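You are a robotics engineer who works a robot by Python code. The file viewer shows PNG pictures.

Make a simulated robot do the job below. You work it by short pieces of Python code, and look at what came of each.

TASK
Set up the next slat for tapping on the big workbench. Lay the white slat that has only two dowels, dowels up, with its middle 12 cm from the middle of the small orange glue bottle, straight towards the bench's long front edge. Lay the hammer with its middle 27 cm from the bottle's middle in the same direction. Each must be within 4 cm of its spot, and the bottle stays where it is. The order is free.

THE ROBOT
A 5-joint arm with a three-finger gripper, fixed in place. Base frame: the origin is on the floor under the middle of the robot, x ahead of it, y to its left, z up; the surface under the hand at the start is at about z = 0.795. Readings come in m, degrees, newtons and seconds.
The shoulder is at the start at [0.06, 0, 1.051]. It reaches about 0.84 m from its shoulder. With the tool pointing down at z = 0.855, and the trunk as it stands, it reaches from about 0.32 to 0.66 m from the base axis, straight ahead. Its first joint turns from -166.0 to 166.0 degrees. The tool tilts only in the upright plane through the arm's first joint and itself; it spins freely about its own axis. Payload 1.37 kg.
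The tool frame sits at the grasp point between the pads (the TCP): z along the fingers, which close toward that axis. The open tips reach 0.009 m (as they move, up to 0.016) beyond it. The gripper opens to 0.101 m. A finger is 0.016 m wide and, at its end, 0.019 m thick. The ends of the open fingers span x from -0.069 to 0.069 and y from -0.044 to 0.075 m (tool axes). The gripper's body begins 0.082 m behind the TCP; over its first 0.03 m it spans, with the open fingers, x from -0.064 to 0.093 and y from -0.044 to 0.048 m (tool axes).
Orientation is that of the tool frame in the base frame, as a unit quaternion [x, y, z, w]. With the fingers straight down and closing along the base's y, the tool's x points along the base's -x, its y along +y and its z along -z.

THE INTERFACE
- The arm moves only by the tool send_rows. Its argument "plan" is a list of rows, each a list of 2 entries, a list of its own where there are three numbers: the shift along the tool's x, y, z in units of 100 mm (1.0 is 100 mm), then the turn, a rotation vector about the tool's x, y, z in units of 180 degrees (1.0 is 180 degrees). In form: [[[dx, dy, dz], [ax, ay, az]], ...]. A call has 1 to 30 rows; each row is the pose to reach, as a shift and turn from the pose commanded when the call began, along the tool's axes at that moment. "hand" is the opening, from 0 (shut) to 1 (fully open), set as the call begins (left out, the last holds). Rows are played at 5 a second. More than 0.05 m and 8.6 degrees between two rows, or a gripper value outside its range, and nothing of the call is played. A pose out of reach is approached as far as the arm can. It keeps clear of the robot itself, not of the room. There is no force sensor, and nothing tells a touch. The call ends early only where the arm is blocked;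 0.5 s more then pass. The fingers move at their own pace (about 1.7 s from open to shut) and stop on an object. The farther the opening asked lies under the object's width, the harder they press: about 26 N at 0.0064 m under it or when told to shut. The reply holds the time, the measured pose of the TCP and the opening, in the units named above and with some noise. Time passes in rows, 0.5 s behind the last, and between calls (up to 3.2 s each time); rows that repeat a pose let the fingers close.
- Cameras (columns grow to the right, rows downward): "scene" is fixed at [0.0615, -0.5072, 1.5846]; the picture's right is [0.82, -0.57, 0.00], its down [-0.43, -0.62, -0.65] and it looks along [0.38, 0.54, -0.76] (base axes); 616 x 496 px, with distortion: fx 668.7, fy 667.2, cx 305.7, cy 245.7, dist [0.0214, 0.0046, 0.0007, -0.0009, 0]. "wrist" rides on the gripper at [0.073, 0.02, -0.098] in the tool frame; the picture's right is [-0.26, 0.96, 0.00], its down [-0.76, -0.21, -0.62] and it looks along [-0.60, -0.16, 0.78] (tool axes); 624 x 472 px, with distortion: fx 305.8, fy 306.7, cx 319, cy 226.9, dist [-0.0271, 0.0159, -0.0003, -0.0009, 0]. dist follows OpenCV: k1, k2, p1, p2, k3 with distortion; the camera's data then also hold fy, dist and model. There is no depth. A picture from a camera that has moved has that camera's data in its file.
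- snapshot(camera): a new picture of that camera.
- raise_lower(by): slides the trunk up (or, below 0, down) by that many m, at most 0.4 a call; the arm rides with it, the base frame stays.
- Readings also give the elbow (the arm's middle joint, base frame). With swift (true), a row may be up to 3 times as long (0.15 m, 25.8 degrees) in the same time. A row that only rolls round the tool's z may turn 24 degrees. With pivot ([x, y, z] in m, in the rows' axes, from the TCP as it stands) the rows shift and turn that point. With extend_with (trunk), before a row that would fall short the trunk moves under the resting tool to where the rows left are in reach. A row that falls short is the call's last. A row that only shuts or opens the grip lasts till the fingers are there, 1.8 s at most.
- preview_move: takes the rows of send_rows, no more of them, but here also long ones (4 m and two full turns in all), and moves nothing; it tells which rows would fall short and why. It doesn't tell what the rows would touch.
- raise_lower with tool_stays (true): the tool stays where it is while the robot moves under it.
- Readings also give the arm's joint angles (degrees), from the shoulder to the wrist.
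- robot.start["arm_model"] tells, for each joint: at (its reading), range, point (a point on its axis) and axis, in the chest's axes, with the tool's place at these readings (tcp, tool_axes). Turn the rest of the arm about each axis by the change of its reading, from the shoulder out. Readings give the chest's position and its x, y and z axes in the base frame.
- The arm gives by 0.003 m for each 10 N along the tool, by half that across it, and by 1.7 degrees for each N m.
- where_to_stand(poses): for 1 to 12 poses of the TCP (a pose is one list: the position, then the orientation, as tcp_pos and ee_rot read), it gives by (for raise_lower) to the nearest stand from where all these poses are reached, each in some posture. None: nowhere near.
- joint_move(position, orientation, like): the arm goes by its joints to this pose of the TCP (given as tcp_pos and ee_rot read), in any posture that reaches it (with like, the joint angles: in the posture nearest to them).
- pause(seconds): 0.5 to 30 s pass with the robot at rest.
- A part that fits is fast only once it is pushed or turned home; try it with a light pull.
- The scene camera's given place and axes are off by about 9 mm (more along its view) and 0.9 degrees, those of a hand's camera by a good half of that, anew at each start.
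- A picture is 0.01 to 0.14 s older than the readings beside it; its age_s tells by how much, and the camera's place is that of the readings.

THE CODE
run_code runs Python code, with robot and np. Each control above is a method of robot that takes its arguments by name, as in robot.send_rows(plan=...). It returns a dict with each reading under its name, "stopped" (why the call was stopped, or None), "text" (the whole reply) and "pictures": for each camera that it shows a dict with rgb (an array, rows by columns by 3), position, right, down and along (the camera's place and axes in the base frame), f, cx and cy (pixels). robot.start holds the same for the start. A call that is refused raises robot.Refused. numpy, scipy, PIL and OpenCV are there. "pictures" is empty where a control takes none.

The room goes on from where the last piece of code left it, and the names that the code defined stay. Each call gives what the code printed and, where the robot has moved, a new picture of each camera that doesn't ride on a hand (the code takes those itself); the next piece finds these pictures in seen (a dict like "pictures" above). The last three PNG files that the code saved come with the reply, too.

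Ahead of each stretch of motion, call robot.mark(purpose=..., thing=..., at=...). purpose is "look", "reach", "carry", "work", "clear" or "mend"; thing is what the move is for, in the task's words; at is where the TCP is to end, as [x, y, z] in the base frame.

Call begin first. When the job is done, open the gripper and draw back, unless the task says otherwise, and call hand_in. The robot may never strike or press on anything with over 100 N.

Request:
begin()

```text
The code runs in /workdir/runs/start0.
time_s: 0.0
tcp_pos: [0.4208, -0.1008, 1.0851]
ee_rot: [0.0, 1.0, 0.001, 0.0]
grip_width: 0.0984
joint angles: [15.7, 13.8, 0.0, 94.9, 0.0, 71.3, -15.7]
elbow: [0.1687, -0.0302, 1.3718]
trunk travel left (down, up): [-0.45, 0.14]
chest position: [-0.0004, 0.0002, 1.0519]
chest axes: [[1.0, -0.0002, 0.0003], [0.0002, 1.0, -0.0005], [-0.0003, 0.0005, 1.0]]
at 0 s; pictures: scene
```

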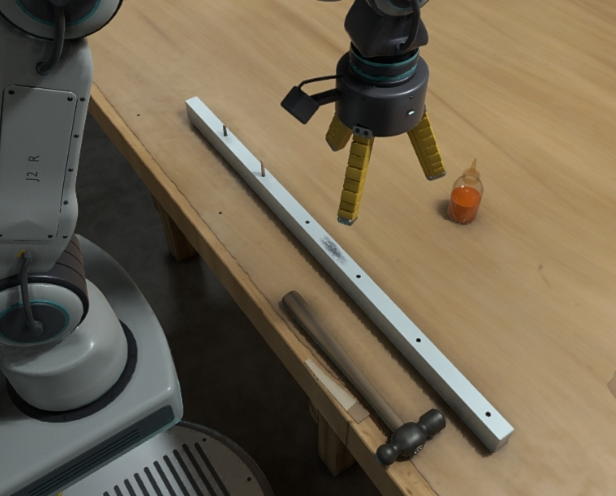

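```python
import numpy as np, cv2
from PIL import Image
print(robot.start.keys())
for k,v in robot.start.items():
    if k not in('pictures',): print(k, v)
s=robot.snapshot(camera='scene'); w=robot.snapshot(camera='wrist')
for r in (s,w):
    for k,p in r['pictures'].items():
        print(k,{a:b for a,b in p.items() if a!='rgb'})
S0=s['pictures']['scene']; W0=w['pictures']['wrist']
Image.fromarray(S0['rgb']).resize((1848,1488),Image.LANCZOS).save('s0.png')
Image.fromarray(W0['rgb']).resize((1248,944),Image.LANCZOS).save('w0.png')
```

```text
dict_keys(['stopped', 'text', 'time_s', 'tcp_pos', 'ee_rot', 'grip_width', 'joint angles', 'elbow', 'trunk travel left (down, up)', 'chest position', 'chest axes', 'pictures', 'arm_model'])
stopped None
text time_s: 0.0
tcp_pos: [0.4208, -0.1008, 1.0851]
ee_rot: [0.0, 1.0, 0.001, 0.0]
grip_width: 0.0984
joint angles: [15.7, 13.8, 0.0, 94.9, 0.0, 71.3, -15.7]
elbow: [0.1687, -0.0302, 1.3718]
trunk travel left (down, up): [-0.45, 0.14]
chest position: [-0.0004, 0.0002, 1.0519]
chest axes: [[1.0, -0.0002, 0.0003], [0.0002, 1.0, -0.0005], [-0.0003, 0.0005, 1.0]]
time_s 0.0
tcp_pos [0.4208, -0.1008, 1.0851]
ee_rot [0.0, 1.0, 0.001, 0.0]
grip_width 0.0984
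joint angles [15.7, 13.8, 0.0, 94.9, 0.0, 71.3, -15.7]
elbow [0.1687, -0.0302, 1.3718]
trunk travel left (down, up) [-0.45, 0.14]
chest position [-0.0004, 0.0002, 1.0519]
chest axes [[1.0, -0.0002, 0.0003], [0.0002, 1.0, -0.0005], [-0.0003, 0.0005, 1.0]]
arm_model {'at': [15.68, 13.8, 0.0, 94.87, 0.0, 71.34, -15.67], 'range': [[-164.0, 164.0], [-84.0, 118.0], [0.0, 0.0], [2.0, 147.0], [0.0, 0.0], [-115.0, 115.0], [-172.0, 172.0]], 'point': [[0.0602, -0.0004, -0.1563], [0.0603, -0.0005, 0.0001], [0.0836, -0.0071, 0.0985], [0.1706, -0.0316, 0.3197], [0.2583, -0.0562, 0.3259], [0.4215, -0.102, 0.2685], [0.4215, -0.102, 0.1985]], 'axis': [[-0.0003, 0.0005, -1.0], [0.2703, 0.9628, 0.0004], [0.0, 0.0, 0.0], [0.2703, 0.9628, 0.0004], [0.0, 0.0, 0.0], [0.2703, 0.9628, 0.0004], [-0.0002, 0.0005, -1.0]], 'slides': [False, False, False, False, False, False, False], 'tcp': [0.4215, -0.1019, 0.0336], 'tool_axes': [[-1.0, 0.0002, 0.0002], [0.0002, 1.0, 0.0005], [-0.0002, 0.0005, -1.0]]}
scene {'position': array([ 0.0615, -0.5072,  1.5846]), 'right': array([ 0.8192, -0.5735,  0.    ]), 'down': array([-0.4336, -0.6193, -0.6545]), 'along': array([ 0.3754,  0.5361, -0.7561]), 'f': 668.7, 'cx': 305.7, 'cy': 245.7, 'fy': 667.2, 'dist': array([ 0.0214,  0.0046,  0.0007, -0.0009,  0.    ]), 'model': 'radial', 'age_s': 0.057}
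wrist {'position': array([ 0.3482, -0.0808,  1.1837]), 'right': array([2.653e-01, 9.642e-01, 4.000e-04]), 'down': array([ 0.7551, -0.208 ,  0.6218]), 'along': array([ 0.5995, -0.1647, -0.7832]), 'f': 305.8, 'cx': 319.0, 'cy': 226.9, 'fy': 306.7, 'dist': array([-0.0271,  0.0159, -0.0003, -0.0009,  0.    ]), 'model': 'radial', 'age_s': 0.035}
at 0 s; pictures: s0.png, w0.png
```

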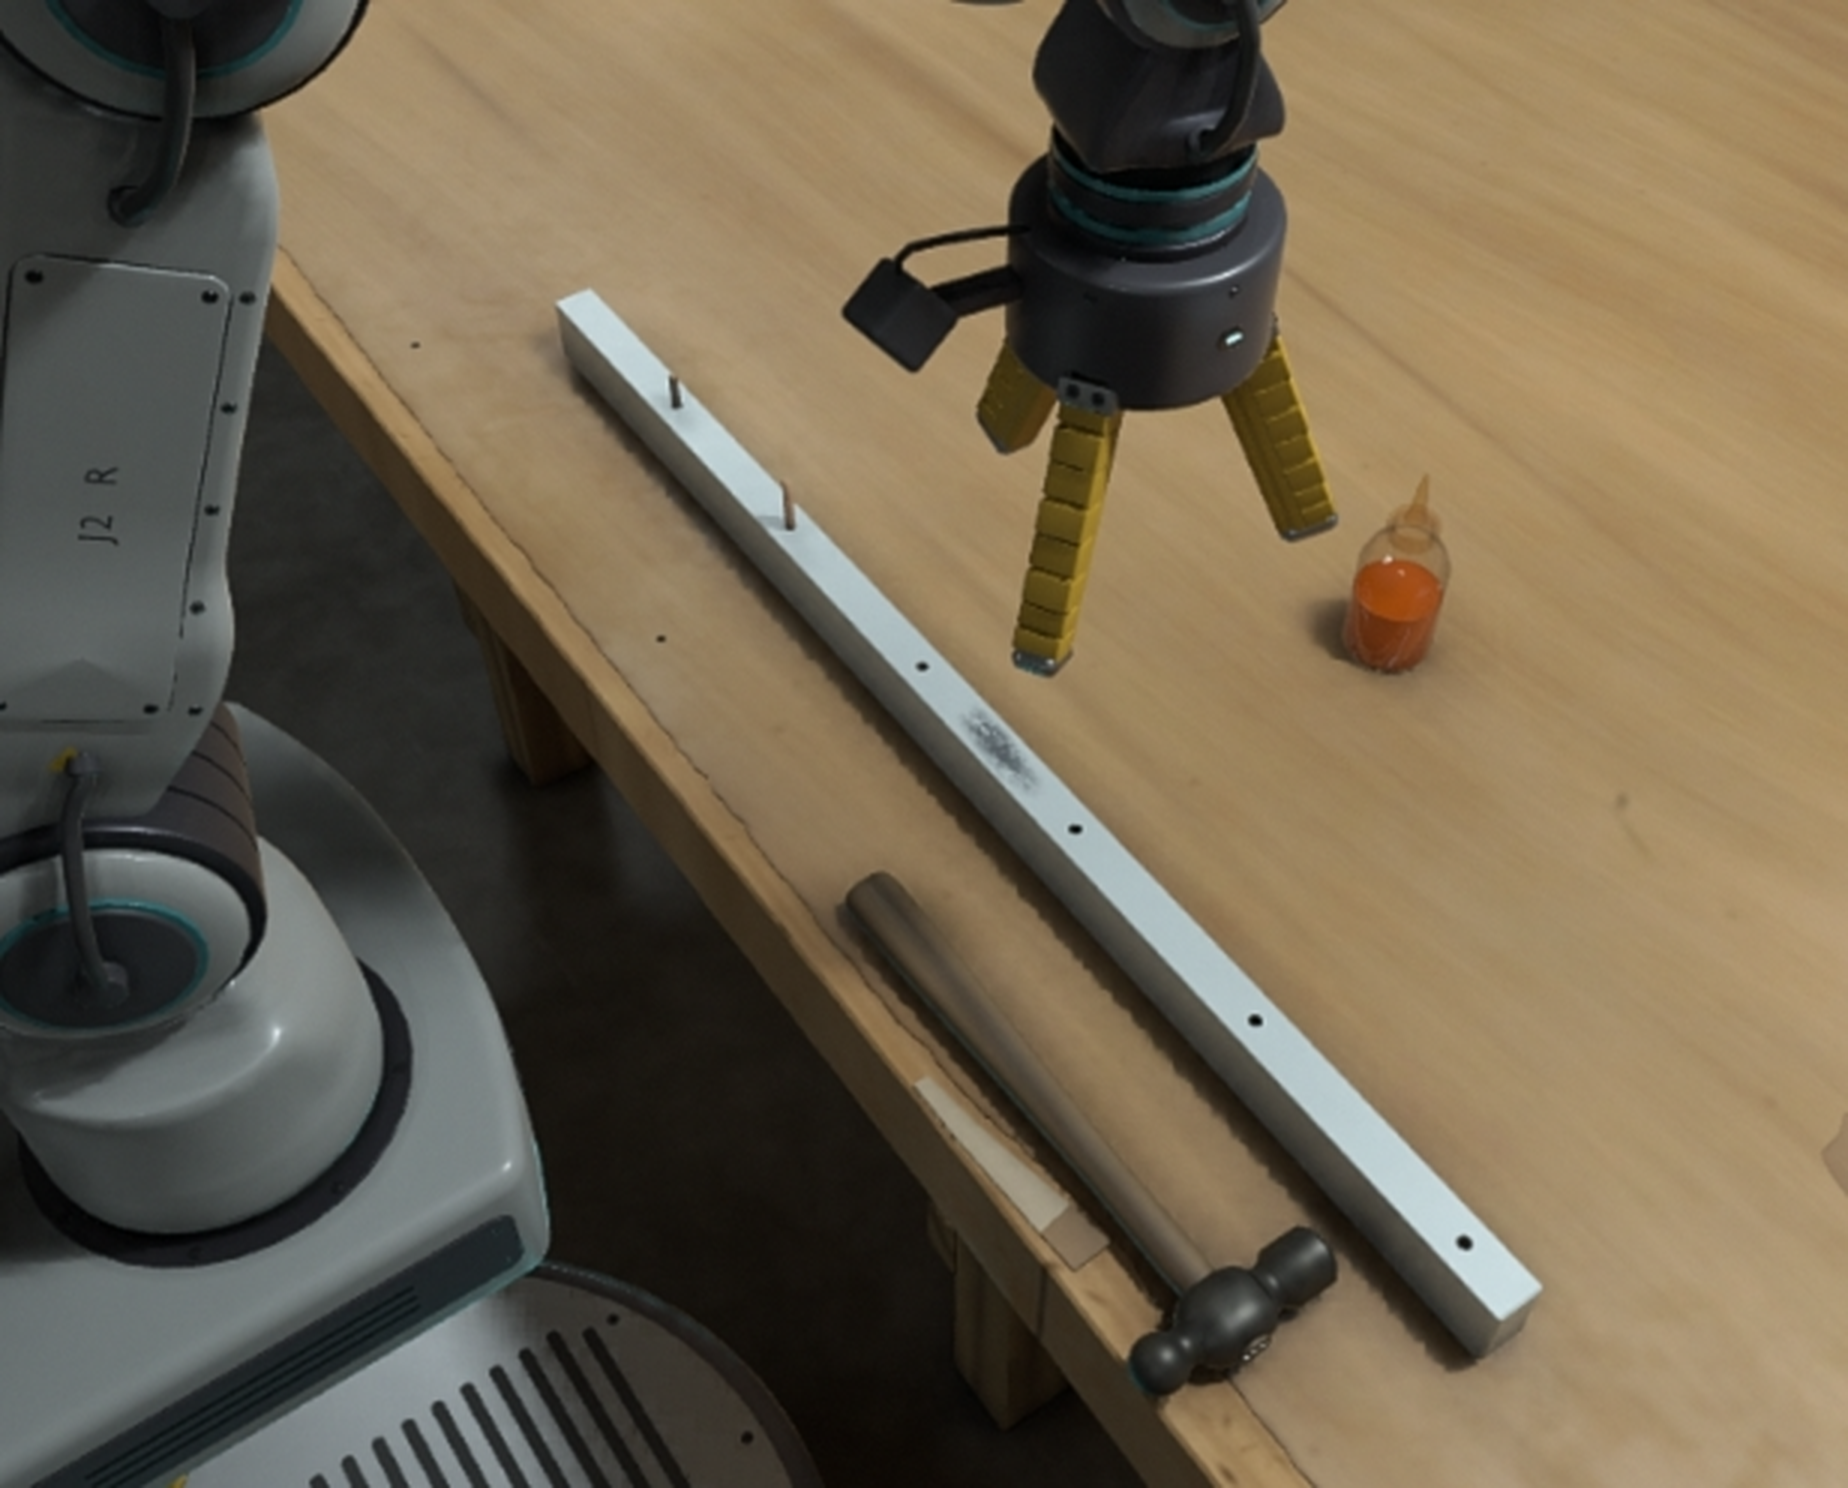

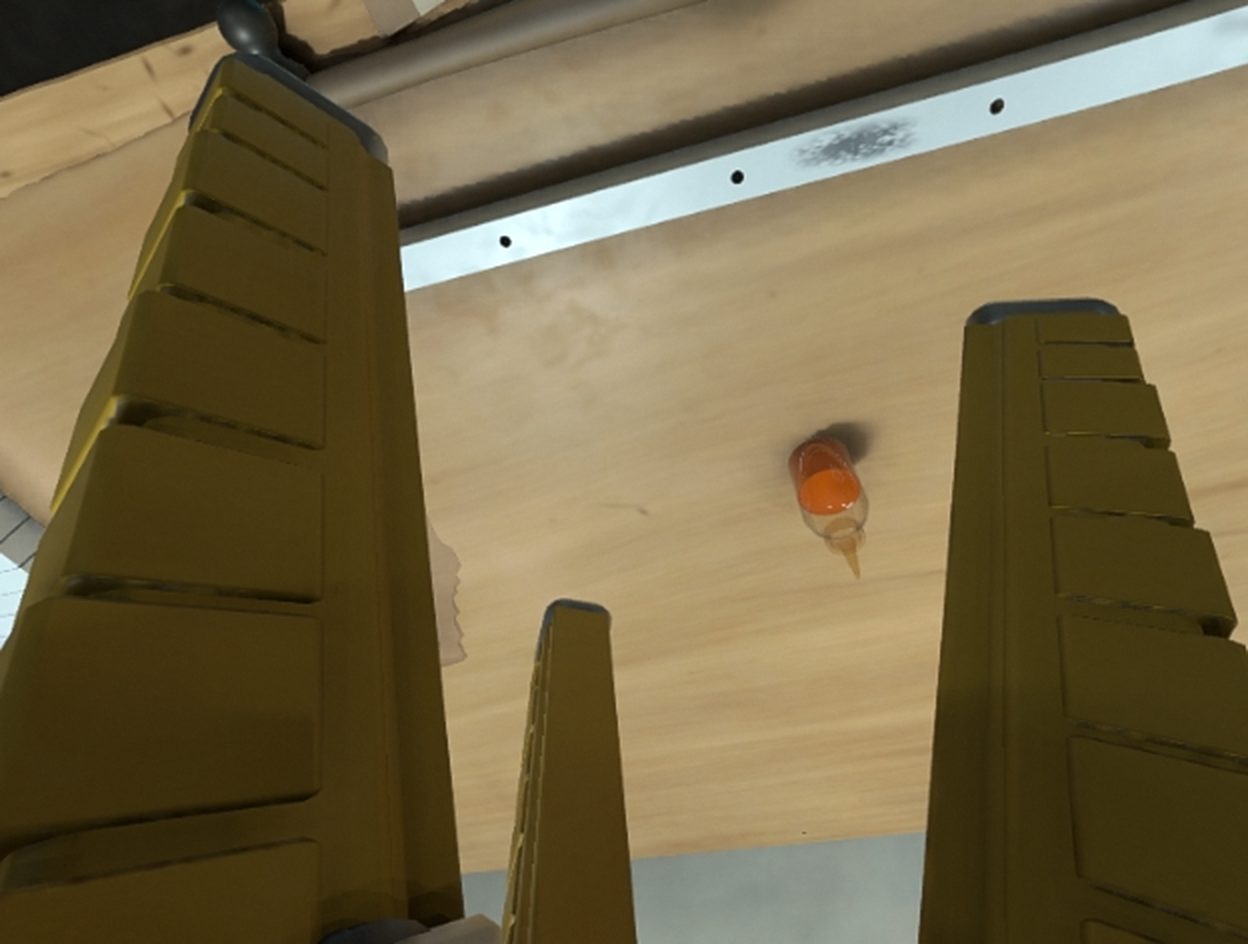

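```python
def ray(P,u,v):
    K=np.array([[P['f'],0,P['cx']],[0,P.get('fy',P['f']),P['cy']],[0,0,1]])
    n=cv2.undistortPoints(np.array([[[u,v]]],float),K,np.array(P['dist']))[0,0]
    d=n[0]*np.array(P['right'])+n[1]*np.array(P['down'])+np.array(P['along'])
    return np.array(P['position']),d/np.linalg.norm(d)
def hit(P,u,v,z):
    o,d=ray(P,u,v); return o+d*(z-o[2])/d[2]
def proj(P,X):
    X=np.atleast_2d(X)-P['position']
    c=np.stack([X@P['right'],X@P['down'],X@P['along']],1)
    K=np.array([[P['f'],0,P['cx']],[0,P.get('fy',P['f']),P['cy']],[0,0,1]])
    return cv2.projectPoints(c,np.zeros(3),np.zeros(3),K,np.array(P['dist']))[0][:,0]
def tri(*rs):
    A=np.zeros((3,3));b=np.zeros(3)
    for o,d in rs:
        M=np.eye(3)-np.outer(d,d);A+=M;b+=M@o
    x=np.linalg.solve(A,b)
    return x,[np.linalg.norm((np.eye(3)-np.outer(d,d))@(x-o)) for o,d in rs]
np.set_printoptions(precision=4,suppress=True)
def s3(u,v): return ((u+.5)/3-.5,(v+.5)/3-.5)
def w2(u,v): return ((u+.5)/2-.5,(v+.5)/2-.5)
for n,a,b in [('h3',(922,666),(996,106)),('h4',(1075,829),(737,177)),('h5',(1255,1020),(505,241)),('tip',(1427,475),(858,578)),('liq',(1397,590),(829,492))]:
    print(n,tri(ray(S0,*s3(*a)),ray(W0,*w2(*b))))
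for n,a,z in [('slat far top L',(557,302),.825),('far top R',(591,289),.825),('near top L',(1501,1320),.825),('near top R',(1542,1288),.825),('near bot',(1480,1358),.795),('near bot R',(1520,1330),.795),
  ('bottle',(1385,640),.795),('ham end',(868,895),.81),('ham head',(1228,1318),.81),('ball',(1160,1362),.81),('face',(1305,1265),.81),
  ('edge',(272,290),.795),('edge',(590,690),.795),('edge',(930,1110),.795),('edge',(1215,1480),.795)]:
    print(n,hit(S0,*s3(*a),z))
def ortho(P,z,x0=0.1,x1=1.0,y0=-0.7,y1=0.6,res=0.001):
    xs=np.arange(x1,x0,-res);ys=np.arange(y1,y0,-res)
    X,Y=np.meshgrid(xs,ys,indexing='ij')
    pts=np.stack([X.ravel(),Y.ravel(),np.full(X.size,z)],1)
    uv=proj(P,pts).astype(np.float32)
    beh=((pts-P['position'])@P['along'])<0.02
    uv[beh]=-10
    im=cv2.remap(P['rgb'],uv[:,0].reshape(X.shape),uv[:,1].reshape(X.shape),cv2.INTER_CUBIC)
    im=im.copy()
    for x in np.arange(np.ceil(x0*10)/10,x1,0.1):
        r=int(round((x1-x)/res)); cv2.line(im,(0,r),(im.shape[1],r),(0,255,255),1); cv2.putText(im,'x%.1f'%x,(2,r-2),0,.5,(255,0,0),1)
    for y in np.arange(np.ceil(y0*10)/10,y1,0.1):
        c=int(round((y1-y)/res)); cv2.line(im,(c,0),(c,im.shape[0]),(0,255,255),1); cv2.putText(im,'y%.1f'%y,(c+2,12),0,.5,(255,0,0),1)
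    return im
Image.fromarray(ortho(S0,.795)).save('o1.png')
Image.fromarray(ortho(W0,.795)).save('o2.png')
```

```text
h3 (array([0.4563, 0.0733, 0.8324]), [np.float64(0.01164676156087532), np.float64(0.01164676156087523)])
h4 (array([ 0.4584, -0.0558,  0.8237]), [np.float64(0.009703807125645282), np.float64(0.009703807125645076)])
h5 (array([ 0.4549, -0.1917,  0.8294]), [np.float64(0.00839265659265079), np.float64(0.008392656592650762)])
tip (array([ 0.724 , -0.0185,  0.8918]), [np.float64(0.0007019649829504782), np.float64(0.0007019649829506709)])
liq (array([ 0.725 , -0.0166,  0.8021]), [np.float64(0.0024145687520580744), np.float64(0.0024145687520580614)])
slat far top L [0.4608 0.4506 0.825 ]
far top R [0.4843 0.4502 0.825 ]
near top L [ 0.4528 -0.3541  0.825 ]
near top R [ 0.4763 -0.3538  0.825 ]
near bot [ 0.4492 -0.3547  0.795 ]
near bot R [ 0.4715 -0.3556  0.795 ]
bottle [ 0.7019 -0.0349  0.795 ]
ham end [ 0.3694 -0.0257  0.81  ]
ham head [ 0.37  -0.287  0.81 ]
ball [ 0.3354 -0.2855  0.81  ]
face [ 0.4115 -0.2876  0.81  ]
edge [0.3325 0.6037 0.795 ]
edge [0.3302 0.1803 0.795 ]
edge [ 0.3313 -0.1313  0.795 ]
edge [ 0.3276 -0.3308  0.795 ]
at 0 s; pictures: o1.png, o2.png
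```

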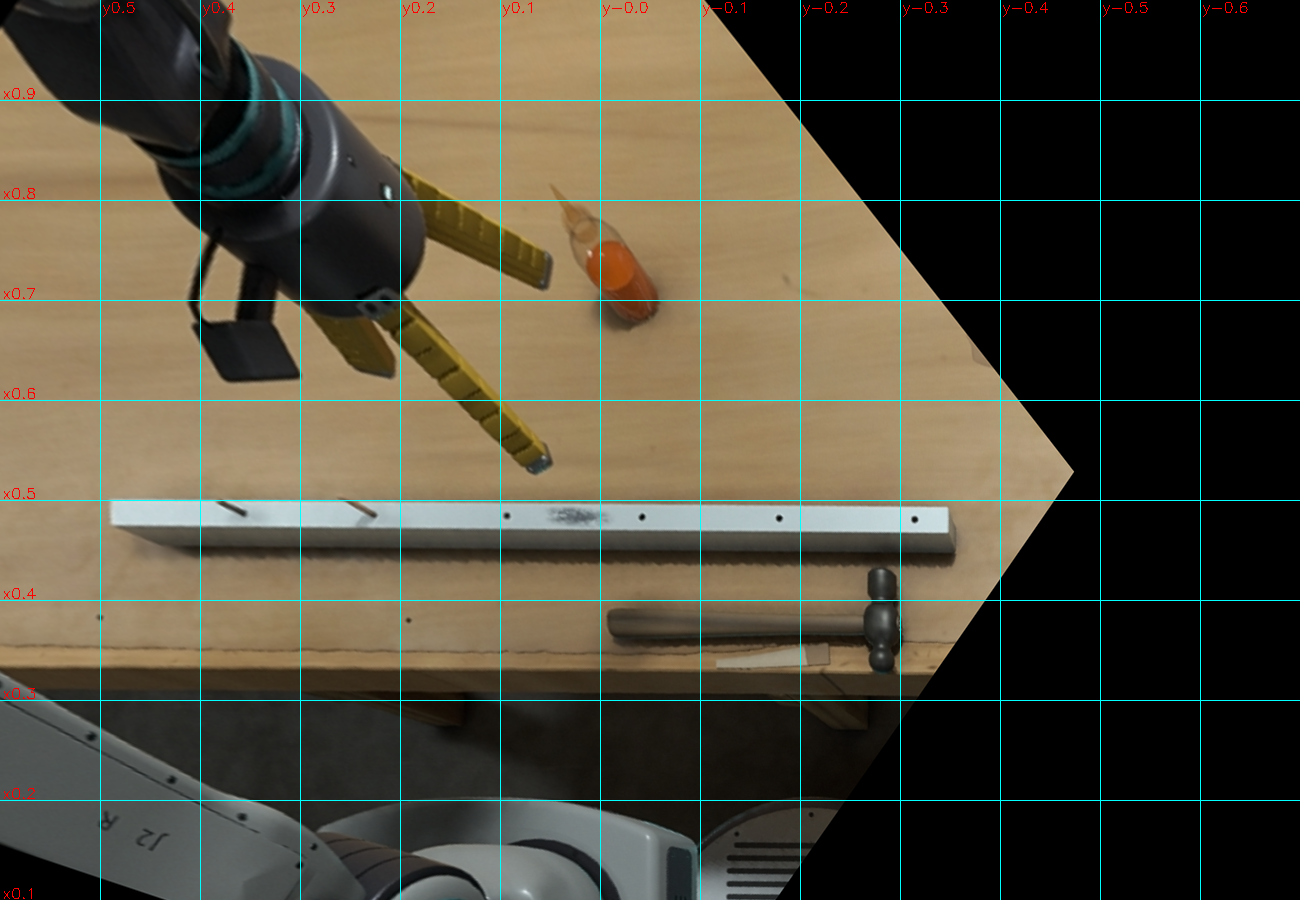

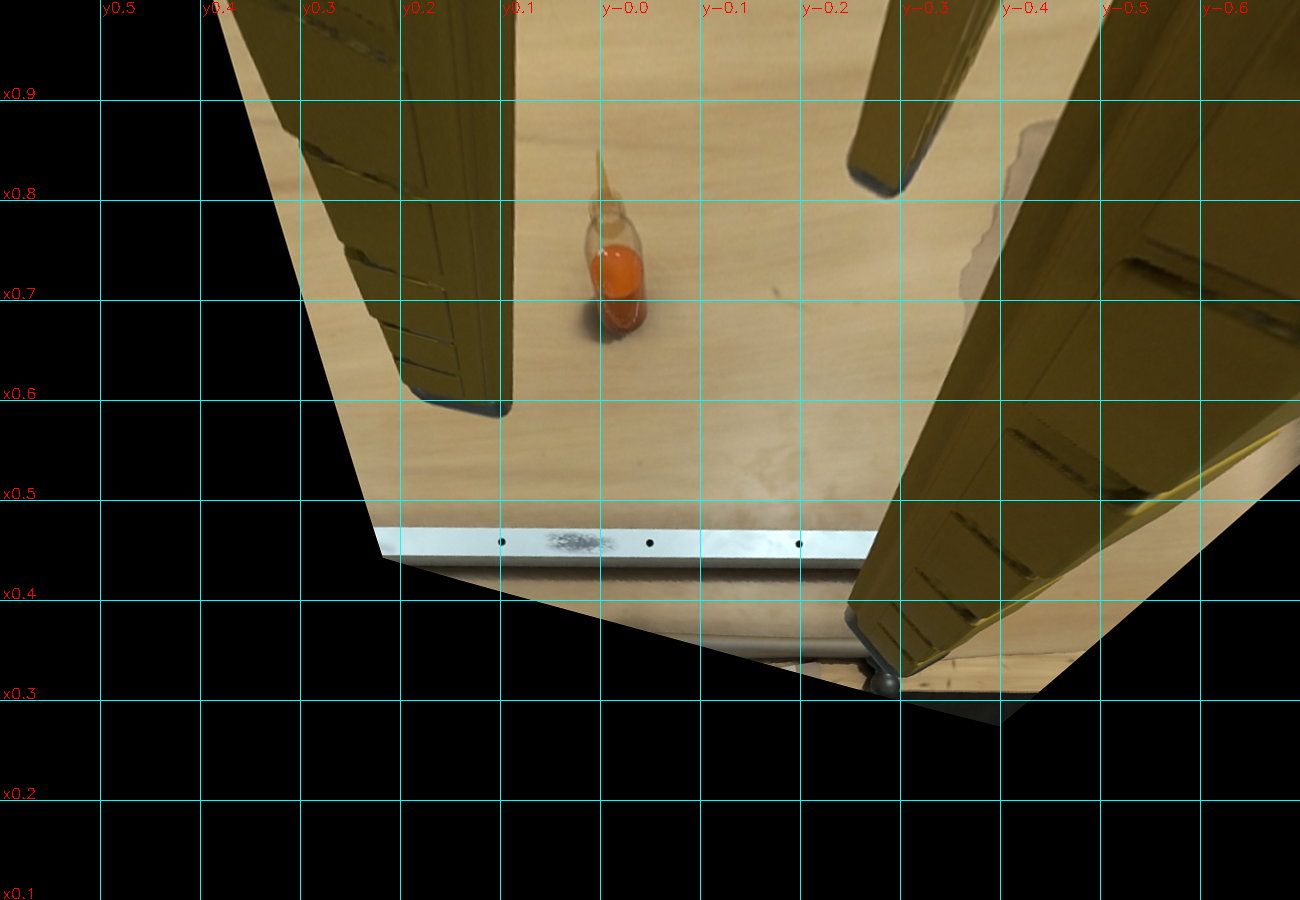

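```python
from scipy.spatial.transform import Rotation as Rot
R0=Rot.from_quat([0,1,0,0])
def Ryaw(a): return Rot.from_euler('z',a,degrees=True)*R0
cmd={'p':np.array([0.4210,-0.1012,1.0852]),'yaw':0.0}
def rows_for(ps,yaws):
    Rc=Ryaw(cmd['yaw']); out=[]
    for p,a in zip(ps,yaws):
        d=Rc.inv().apply(np.array(p)-cmd['p'])/0.1
        r=(Rc.inv()*Ryaw(a)).as_rotvec()/np.pi
        out.append([[float(x) for x in d],[float(x) for x in r]])
    return out
def ease(n,k=0.3):
    t=np.linspace(0,1,1001); v=np.minimum(1,np.minimum(t,1-t)/k); s=np.cumsum(v); s=(s-s[0])/(s[-1]-s[0])
    return np.interp(np.arange(1,n+1)/n,t,s)
def bez(ctrl,s):
    c=np.array(ctrl,float); T=np.linspace(0,1,400); 
    from math import comb
    m=len(c)-1; P=sum(np.outer(comb(m,i)*T**i*(1-T)**(m-i),c[i]) for i in range(m+1))
    L=np.r_[0,np.cumsum(np.linalg.norm(np.diff(P,axis=0),axis=1))]; L/=L[-1]
    return np.stack([np.interp(s,L,P[:,j]) for j in range(3)],1)
def show(r): print(r['text'])
log=[]
def play(ps,yaws,hand=None):
    rows=rows_for(ps,yaws)
    r=robot.send_rows(plan=rows) if hand is None else robot.send_rows(plan=rows,hand=hand)
    if r['stopped'] is None: cmd['p']=np.array(ps[-1],float); cmd['yaw']=float(yaws[-1])
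    else: print('STOPPED',r['stopped'])
    log.append(r); show(r); return r
n=15; s=ease(n,0.25)
hov=np.array([0.439,0.052,0.895])
ps=bez([cmd['p'],[0.435,0.052,1.0],hov],s); yaws=-90*s
print(np.abs(np.diff(np.r_[0,yaws])).max(), np.linalg.norm(np.diff(np.vstack([cmd['p'],ps]),axis=0),axis=1).max())
print(robot.preview_move(plan=rows_for(ps,yaws))['text'])
q=list(Ryaw(-90).as_quat())
print(robot.where_to_stand(poses=[[0.44,0.052,0.812]+q,[0.565,-0.027,0.812]+q,[0.565,-0.027,0.90]+q,[0.345,-0.22,0.808]+q,[0.41,-0.09,0.808]+q])['text'])
```

```text
8.000000000000007 0.022829905517799017
every row is in reach
by: 0.0
at 0 s; pictures: scene
```

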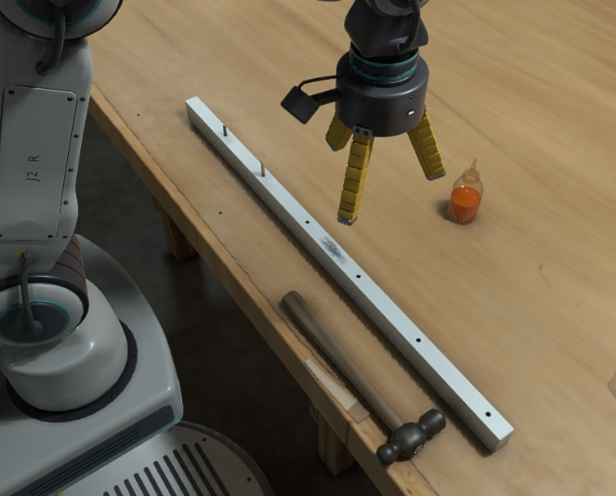

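```python
robot.mark(purpose='reach',thing='white slat with two dowels',at=[0.439,0.052,0.814])
r=play(ps,yaws,hand=0.75)
W1=robot.snapshot(camera='wrist')['pictures']['wrist']; S1=robot.snapshot(camera='scene')['pictures']['scene']
print({a:b for a,b in W1.items() if a!='rgb'})
Image.fromarray(S1['rgb']).resize((1848,1488),Image.LANCZOS).save('s1.png')
Image.fromarray(W1['rgb']).resize((1872,1416),Image.LANCZOS).save('w1.png')
```

```text
time_s: 4.0
tcp_pos: [0.4414, 0.0535, 0.8944]
ee_rot: [0.706, 0.708, -0.002, -0.001]
grip_width: 0.0745
joint angles: [-7.7, 30.9, 0.0, 113.4, 0.0, 35.9, 97.6]
elbow: [0.2632, 0.0282, 1.321]
joints allow a turn about the tool's z of: [70.0, -270.0]
trunk travel left (down, up): [-0.45, 0.14]
chest position: [-0.0001, 0.0006, 1.0519]
chest axes: [[1.0, 0.0, 0.0], [0.0, 1.0, -0.0008], [0.0, 0.0008, 1.0]]
{'position': array([0.4606, 0.1255, 0.9931]), 'right': array([ 0.9652, -0.2614, -0.0018]), 'down': array([-0.2037, -0.7566,  0.6214]), 'along': array([-0.1638, -0.5994, -0.7835]), 'f': 305.8, 'cx': 319.0, 'cy': 226.9, 'fy': 306.7, 'dist': array([-0.0271,  0.0159, -0.0003, -0.0009,  0.    ]), 'model': 'radial', 'age_s': 0.03}
at 4 s; pictures: scene, s1.png, w1.png
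```

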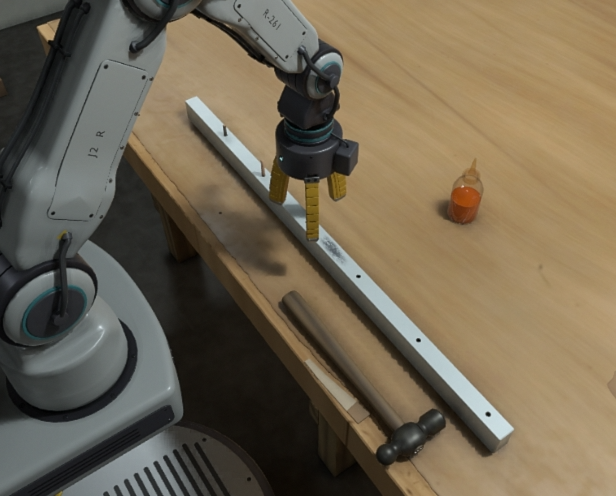

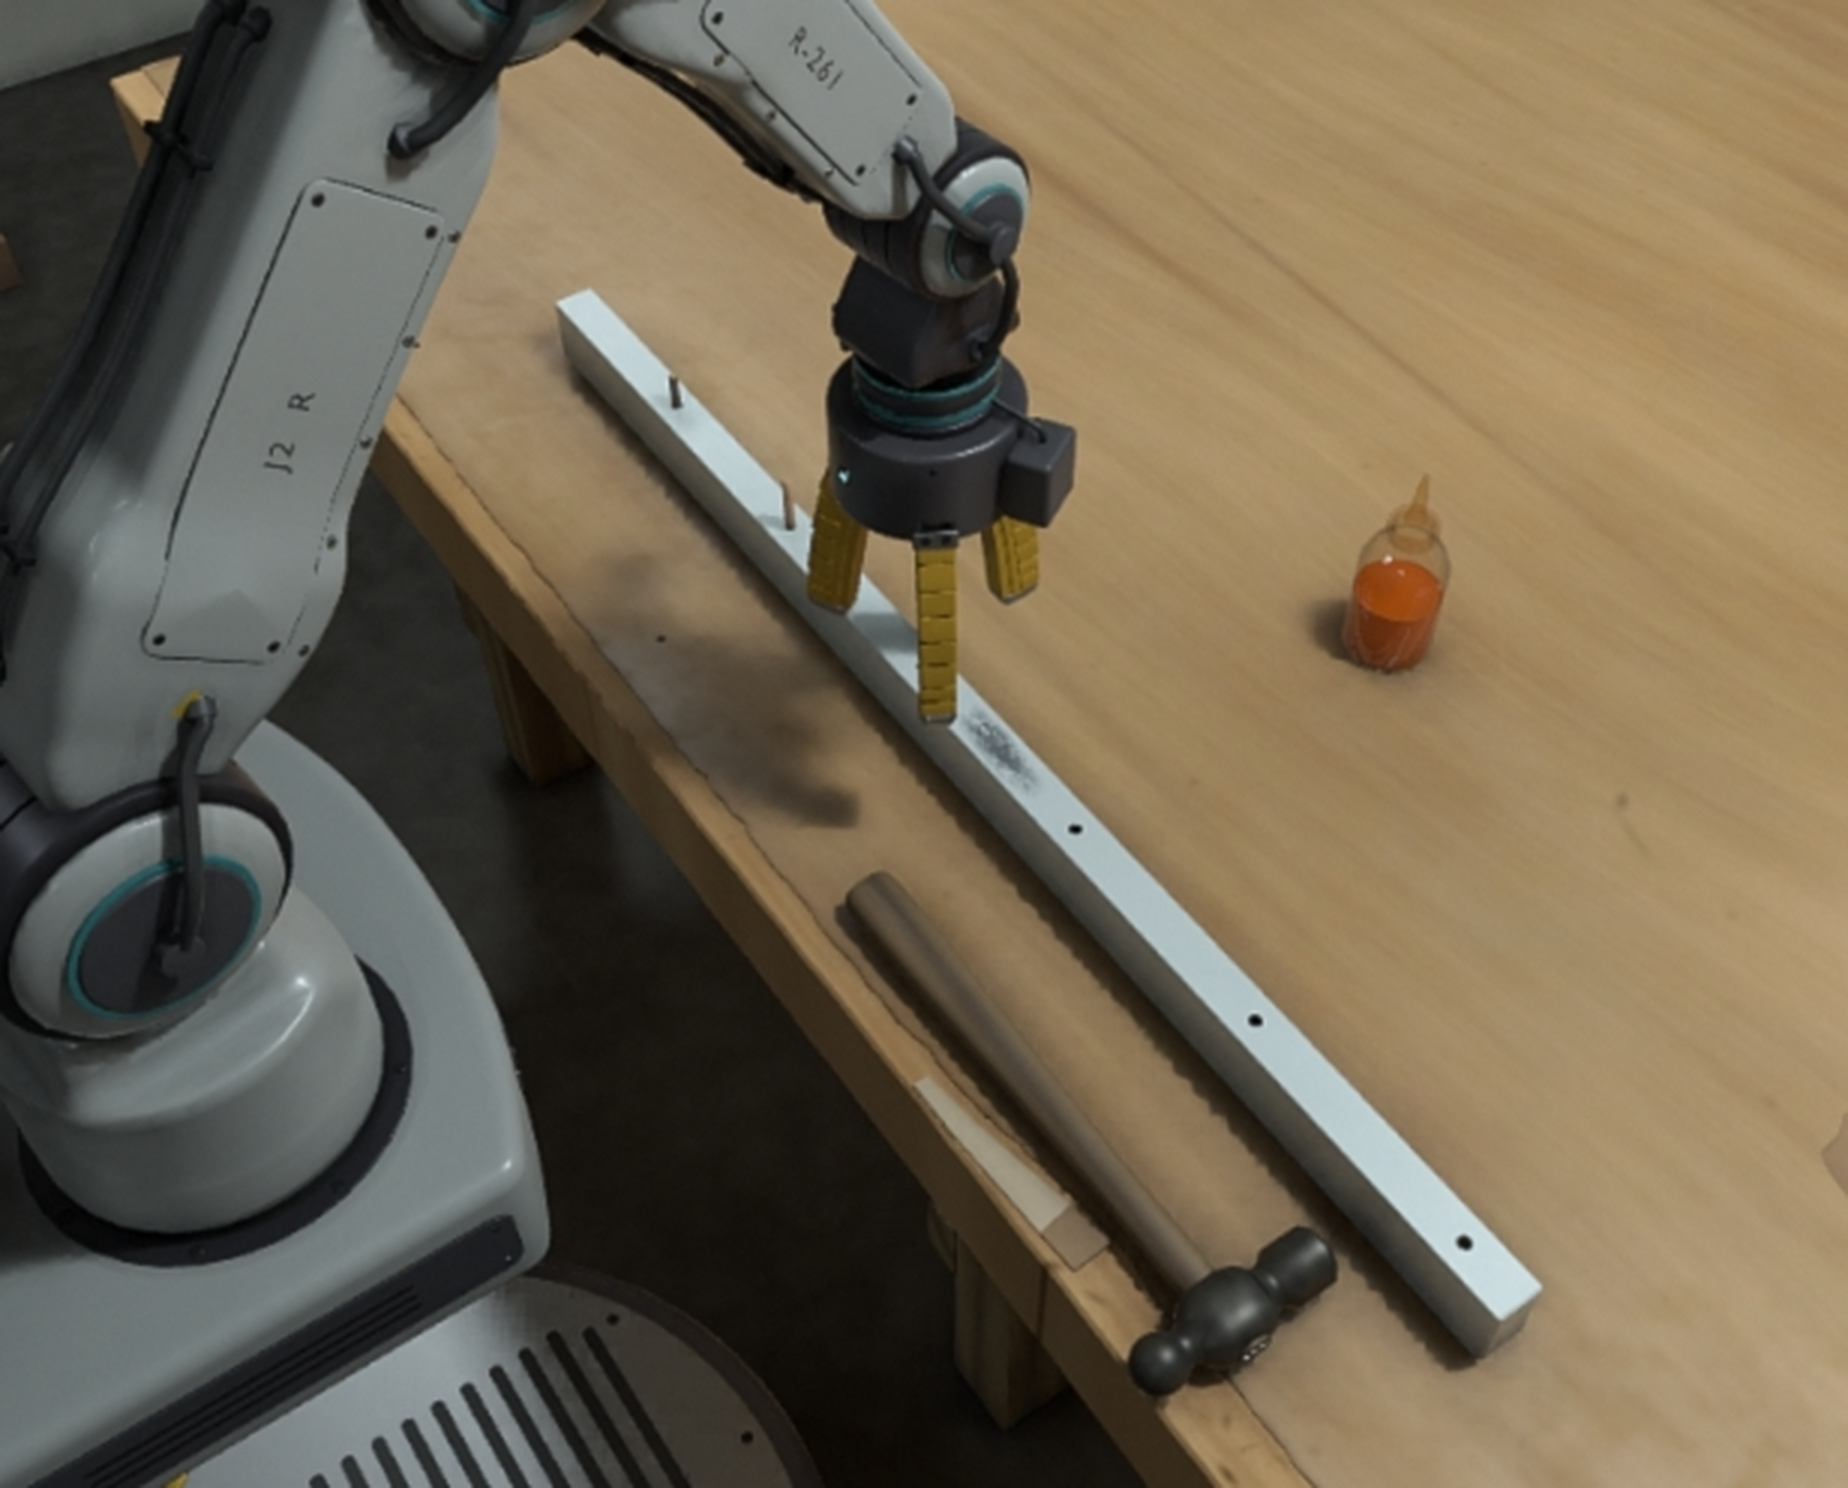

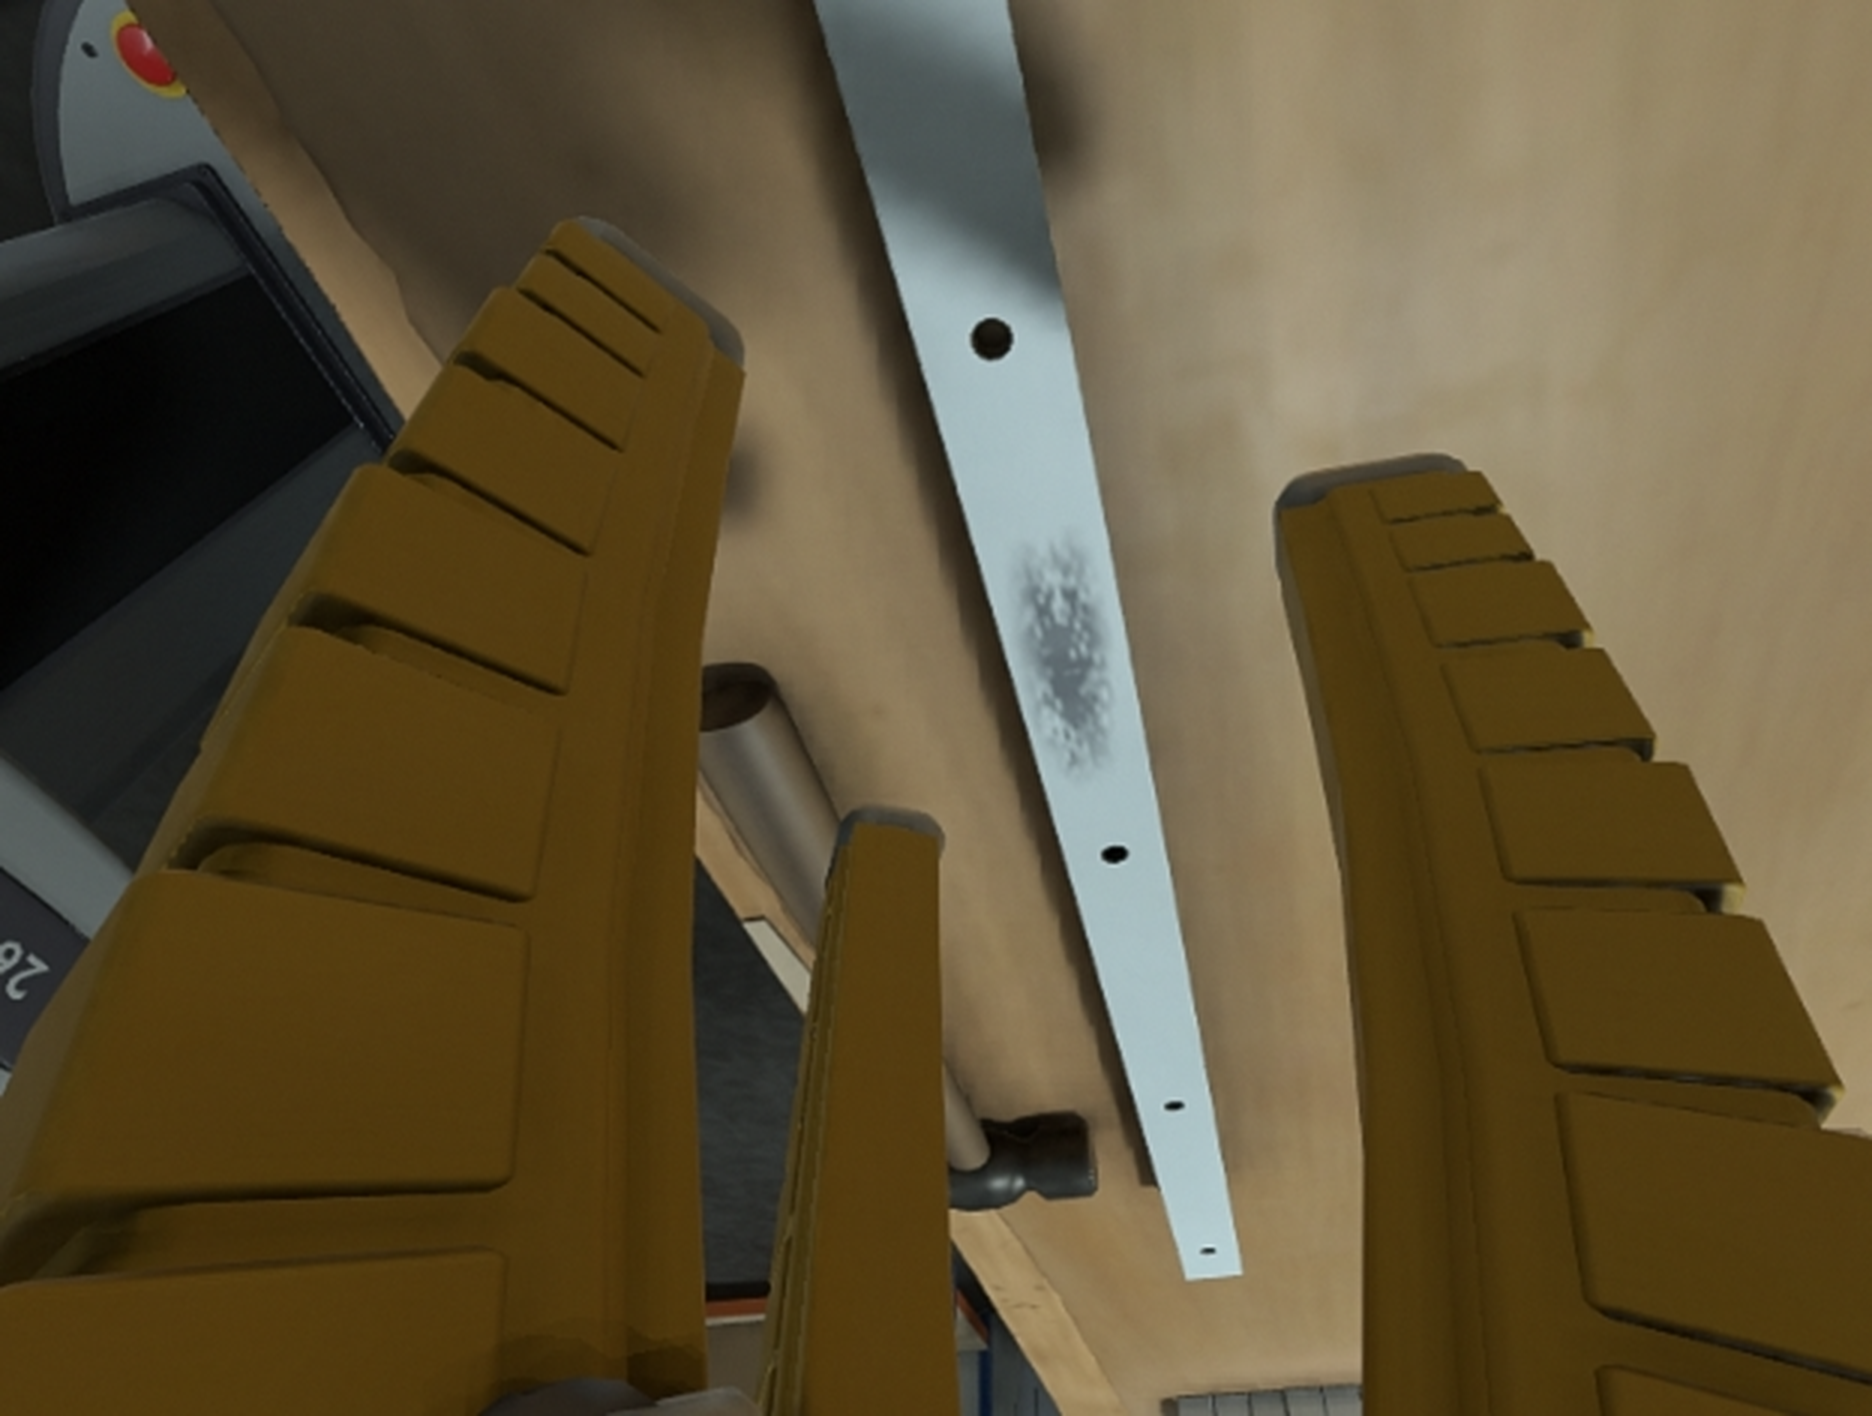

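```python
from scipy.optimize import least_squares
def blob(P,u,v,rad):
    g=P['rgb'].astype(float).mean(2); u0,v0=int(round(u)),int(round(v))
    sub=g[v0-rad:v0+rad+1,u0-rad:u0+rad+1]; bg=np.median(sub); wgt=np.clip(bg*0.8-sub,0,None)
    yy,xx=np.mgrid[-rad:rad+1,-rad:rad+1]; wgt*=(xx**2+yy**2<=rad**2)
    return (u0+(wgt*xx).sum()/wgt.sum(),v0+(wgt*yy).sum()/wgt.sum())
cams={'S':S0,'W0':W0,'W1':W1}
obs=[('h3','S',blob(S0,*s3(922,666),3)),('h4','S',blob(S0,*s3(1075,829),4)),('h5','S',blob(S0,*s3(1255,1020),4)),('h6','S',blob(S0,*s3(1464,1242),4)),
('h3','W0',blob(W0,*w2(996,106),6)),('h4','W0',blob(W0,*w2(737,177),6)),('h5','W0',blob(W0,*w2(505,241),6)),
('h3','W1',blob(W1,*s3(992,339),12)),('h4','W1',blob(W1,*s3(1114,854),7)),('h5','W1',blob(W1,*s3(1174,1105),5)),('h6','W1',blob(W1,*s3(1208,1250),4)),
('cL','S',s3(1501,1320)),('cR','S',s3(1542,1288)),('cL','W1',s3(1186,1280)),('cR','W1',s3(1242,1274)),
('tip','S',s3(1427,475)),('tip','W0',w2(858,578)),
('m1','S',s3(1622,800)),('m1','W0',w2(643,511)),('m2','S',s3(1194,782)),('m2','W0',w2(773,295)),
('t1','S',s3(914,1082)),('t1','W1',s3(743,920)),('t2','S',s3(930,1077)),('t2','W1',s3(764,917))]
names=sorted({o[0] for o in obs}); onb=['m1','m2','t1','t2']; ons=['h3','h4','h5','h6','cL','cR']
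def adj(P,e):
    B=np.stack([P['right'],P['down'],P['along']],1); Q=dict(P)
    B2=B@Rot.from_rotvec(e[3:]).as_matrix()
    Q['position']=P['position']+B@e[:3]; Q['right'],Q['down'],Q['along']=B2.T
    return Q
def res(x):
    es,ew,zb,zs=x[:6],x[6:12],x[12],x[13]; pts=dict(zip(names,x[14:].reshape(-1,3)))
    C={k:adj(P,es if k=='S' else ew) for k,P in cams.items()}
    r=[]
    for n,c,uv in obs: r+=list((proj(C[c],pts[n])[0]-uv)/(0.5 if n[0]=='h' else 1.0))
    r+=list(es[:3]/np.array([.006,.006,.01]))+list(es[3:]/np.radians(.6))+list(ew[:3]/.0035)+list(ew[3:]/np.radians(.35))
    r+=[(pts[n][2]-zb)/.0005 for n in onb]+[(pts[n][2]-zs)/.0005 for n in ons]+[(zb-.795)/.004]
    return np.array(r)
p0=[tri(*[ray(cams[c],*uv) for m,c,uv in obs if m==n])[0] for n in names]
sol=least_squares(res,np.r_[np.zeros(12),.795,.83,np.ravel(p0)],x_scale=0.001)
x=sol.x; print(sol.cost,x[:6],x[6:12],x[12:14]); print(res(x).round(1))
for n,p in zip(names,x[14:].reshape(-1,3)): print(n,p)
es,ew,zb,zs=x[:6],x[6:12],x[12],x[13]
Sa,W0a,W1a=adj(S0,es),adj(W0,ew),adj(W1,ew)
for n,a,z in [('slat far top L',(557,302),zs),('far top R',(591,289),zs),('near top L',(1501,1320),zs),('near top R',(1542,1288),zs),('near bot',(1480,1358),zb),
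  ('bottle',(1385,640),zb),('ham end',(868,895),zb+.013),('ham head',(1228,1318),zb+.015),('ball',(1160,1362),zb+.015),('face',(1305,1265),zb+.015),
  ('edge',(110,78),zb),('edge',(272,290),zb),('edge',(590,690),zb),('edge',(930,1110),zb),('edge',(1215,1480),zb)]:
    print(n,hit(Sa,*s3(*a),z))
for a in [(815,0),(1008,0),(960,540),(1108,540)]: print(hit(W1a,*s3(*a),zs))
Image.fromarray(ortho(Sa,zb,0.25,0.85,-0.45,0.55,0.0006)).save('o1.png')
Image.fromarray(ortho(W0a,zb,0.25,0.85,-0.45,0.55,0.0006)).save('o2.png')
```

```text
4.773112190947711 [-0.0047 -0.0026 -0.0102  0.0001 -0.0116  0.0024] [-0.0015  0.0012  0.0055 -0.0036 -0.0018 -0.0005] [0.7976 0.839 ]
[-0.   0.  -0.   0.1 -0.   0.   0.2 -0.2 -0.2 -0.2  0.   0.1  0.1  0.4
  0.1 -0.1 -0.   0.  -0.3 -0.  -0.3 -0.  -0.2  0.1  0.2 -0.3  0.2  0.1
 -0.3  0.2  0.1 -0.3 -0.1 -0.2  0.1  0.5  0.5  0.1  0.3 -0.   0.1 -0.2
 -0.3  0.2  0.3 -0.1 -0.7 -0.1  0.5  0.3 -0.8 -0.4 -1.   0.  -1.1  0.2
 -0.4  0.4  1.6 -0.6 -0.3 -0.1  0.1  0.   0.1 -0.1  0.2  0.  -0.  -0.
 -0.  -0.1  0.7]
cL [ 0.4353 -0.3498  0.839 ]
cR [ 0.4592 -0.3494  0.839 ]
h3 [0.4498 0.0729 0.8391]
h4 [ 0.449  -0.0568  0.839 ]
h5 [ 0.4482 -0.1881  0.839 ]
h6 [ 0.4476 -0.3176  0.839 ]
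m1 [ 0.7087 -0.1775  0.7977]
m2 [ 0.5399 -0.043   0.7976]
t1 [ 0.32   -0.1067  0.7977]
t2 [ 0.3274 -0.1079  0.7976]
tip [ 0.6857 -0.0291  0.9229]
slat far top L [0.4413 0.4536 0.839 ]
far top R [0.4647 0.4531 0.839 ]
near top L [ 0.4355 -0.3498  0.839 ]
near top R [ 0.4587 -0.3495  0.839 ]
near bot [ 0.4373 -0.348   0.7976]
bottle [ 0.6895 -0.025   0.7976]
ham end [ 0.3572 -0.0146  0.8106]
ham head [ 0.3578 -0.2801  0.8126]
ball [ 0.3231 -0.2787  0.8126]
face [ 0.3995 -0.2805  0.8126]
edge [0.3215 0.9342 0.7976]
edge [0.3167 0.625  0.7976]
edge [0.316  0.1932 0.7976]
edge [ 0.3182 -0.1229  0.7976]
edge [ 0.3153 -0.3244  0.7976]
[0.4379 0.1221 0.839 ]
[0.4627 0.1154 0.839 ]
[0.4352 0.0383 0.839 ]
[0.4619 0.0311 0.839 ]
at 4 s; pictures: o1.png, o2.png
```

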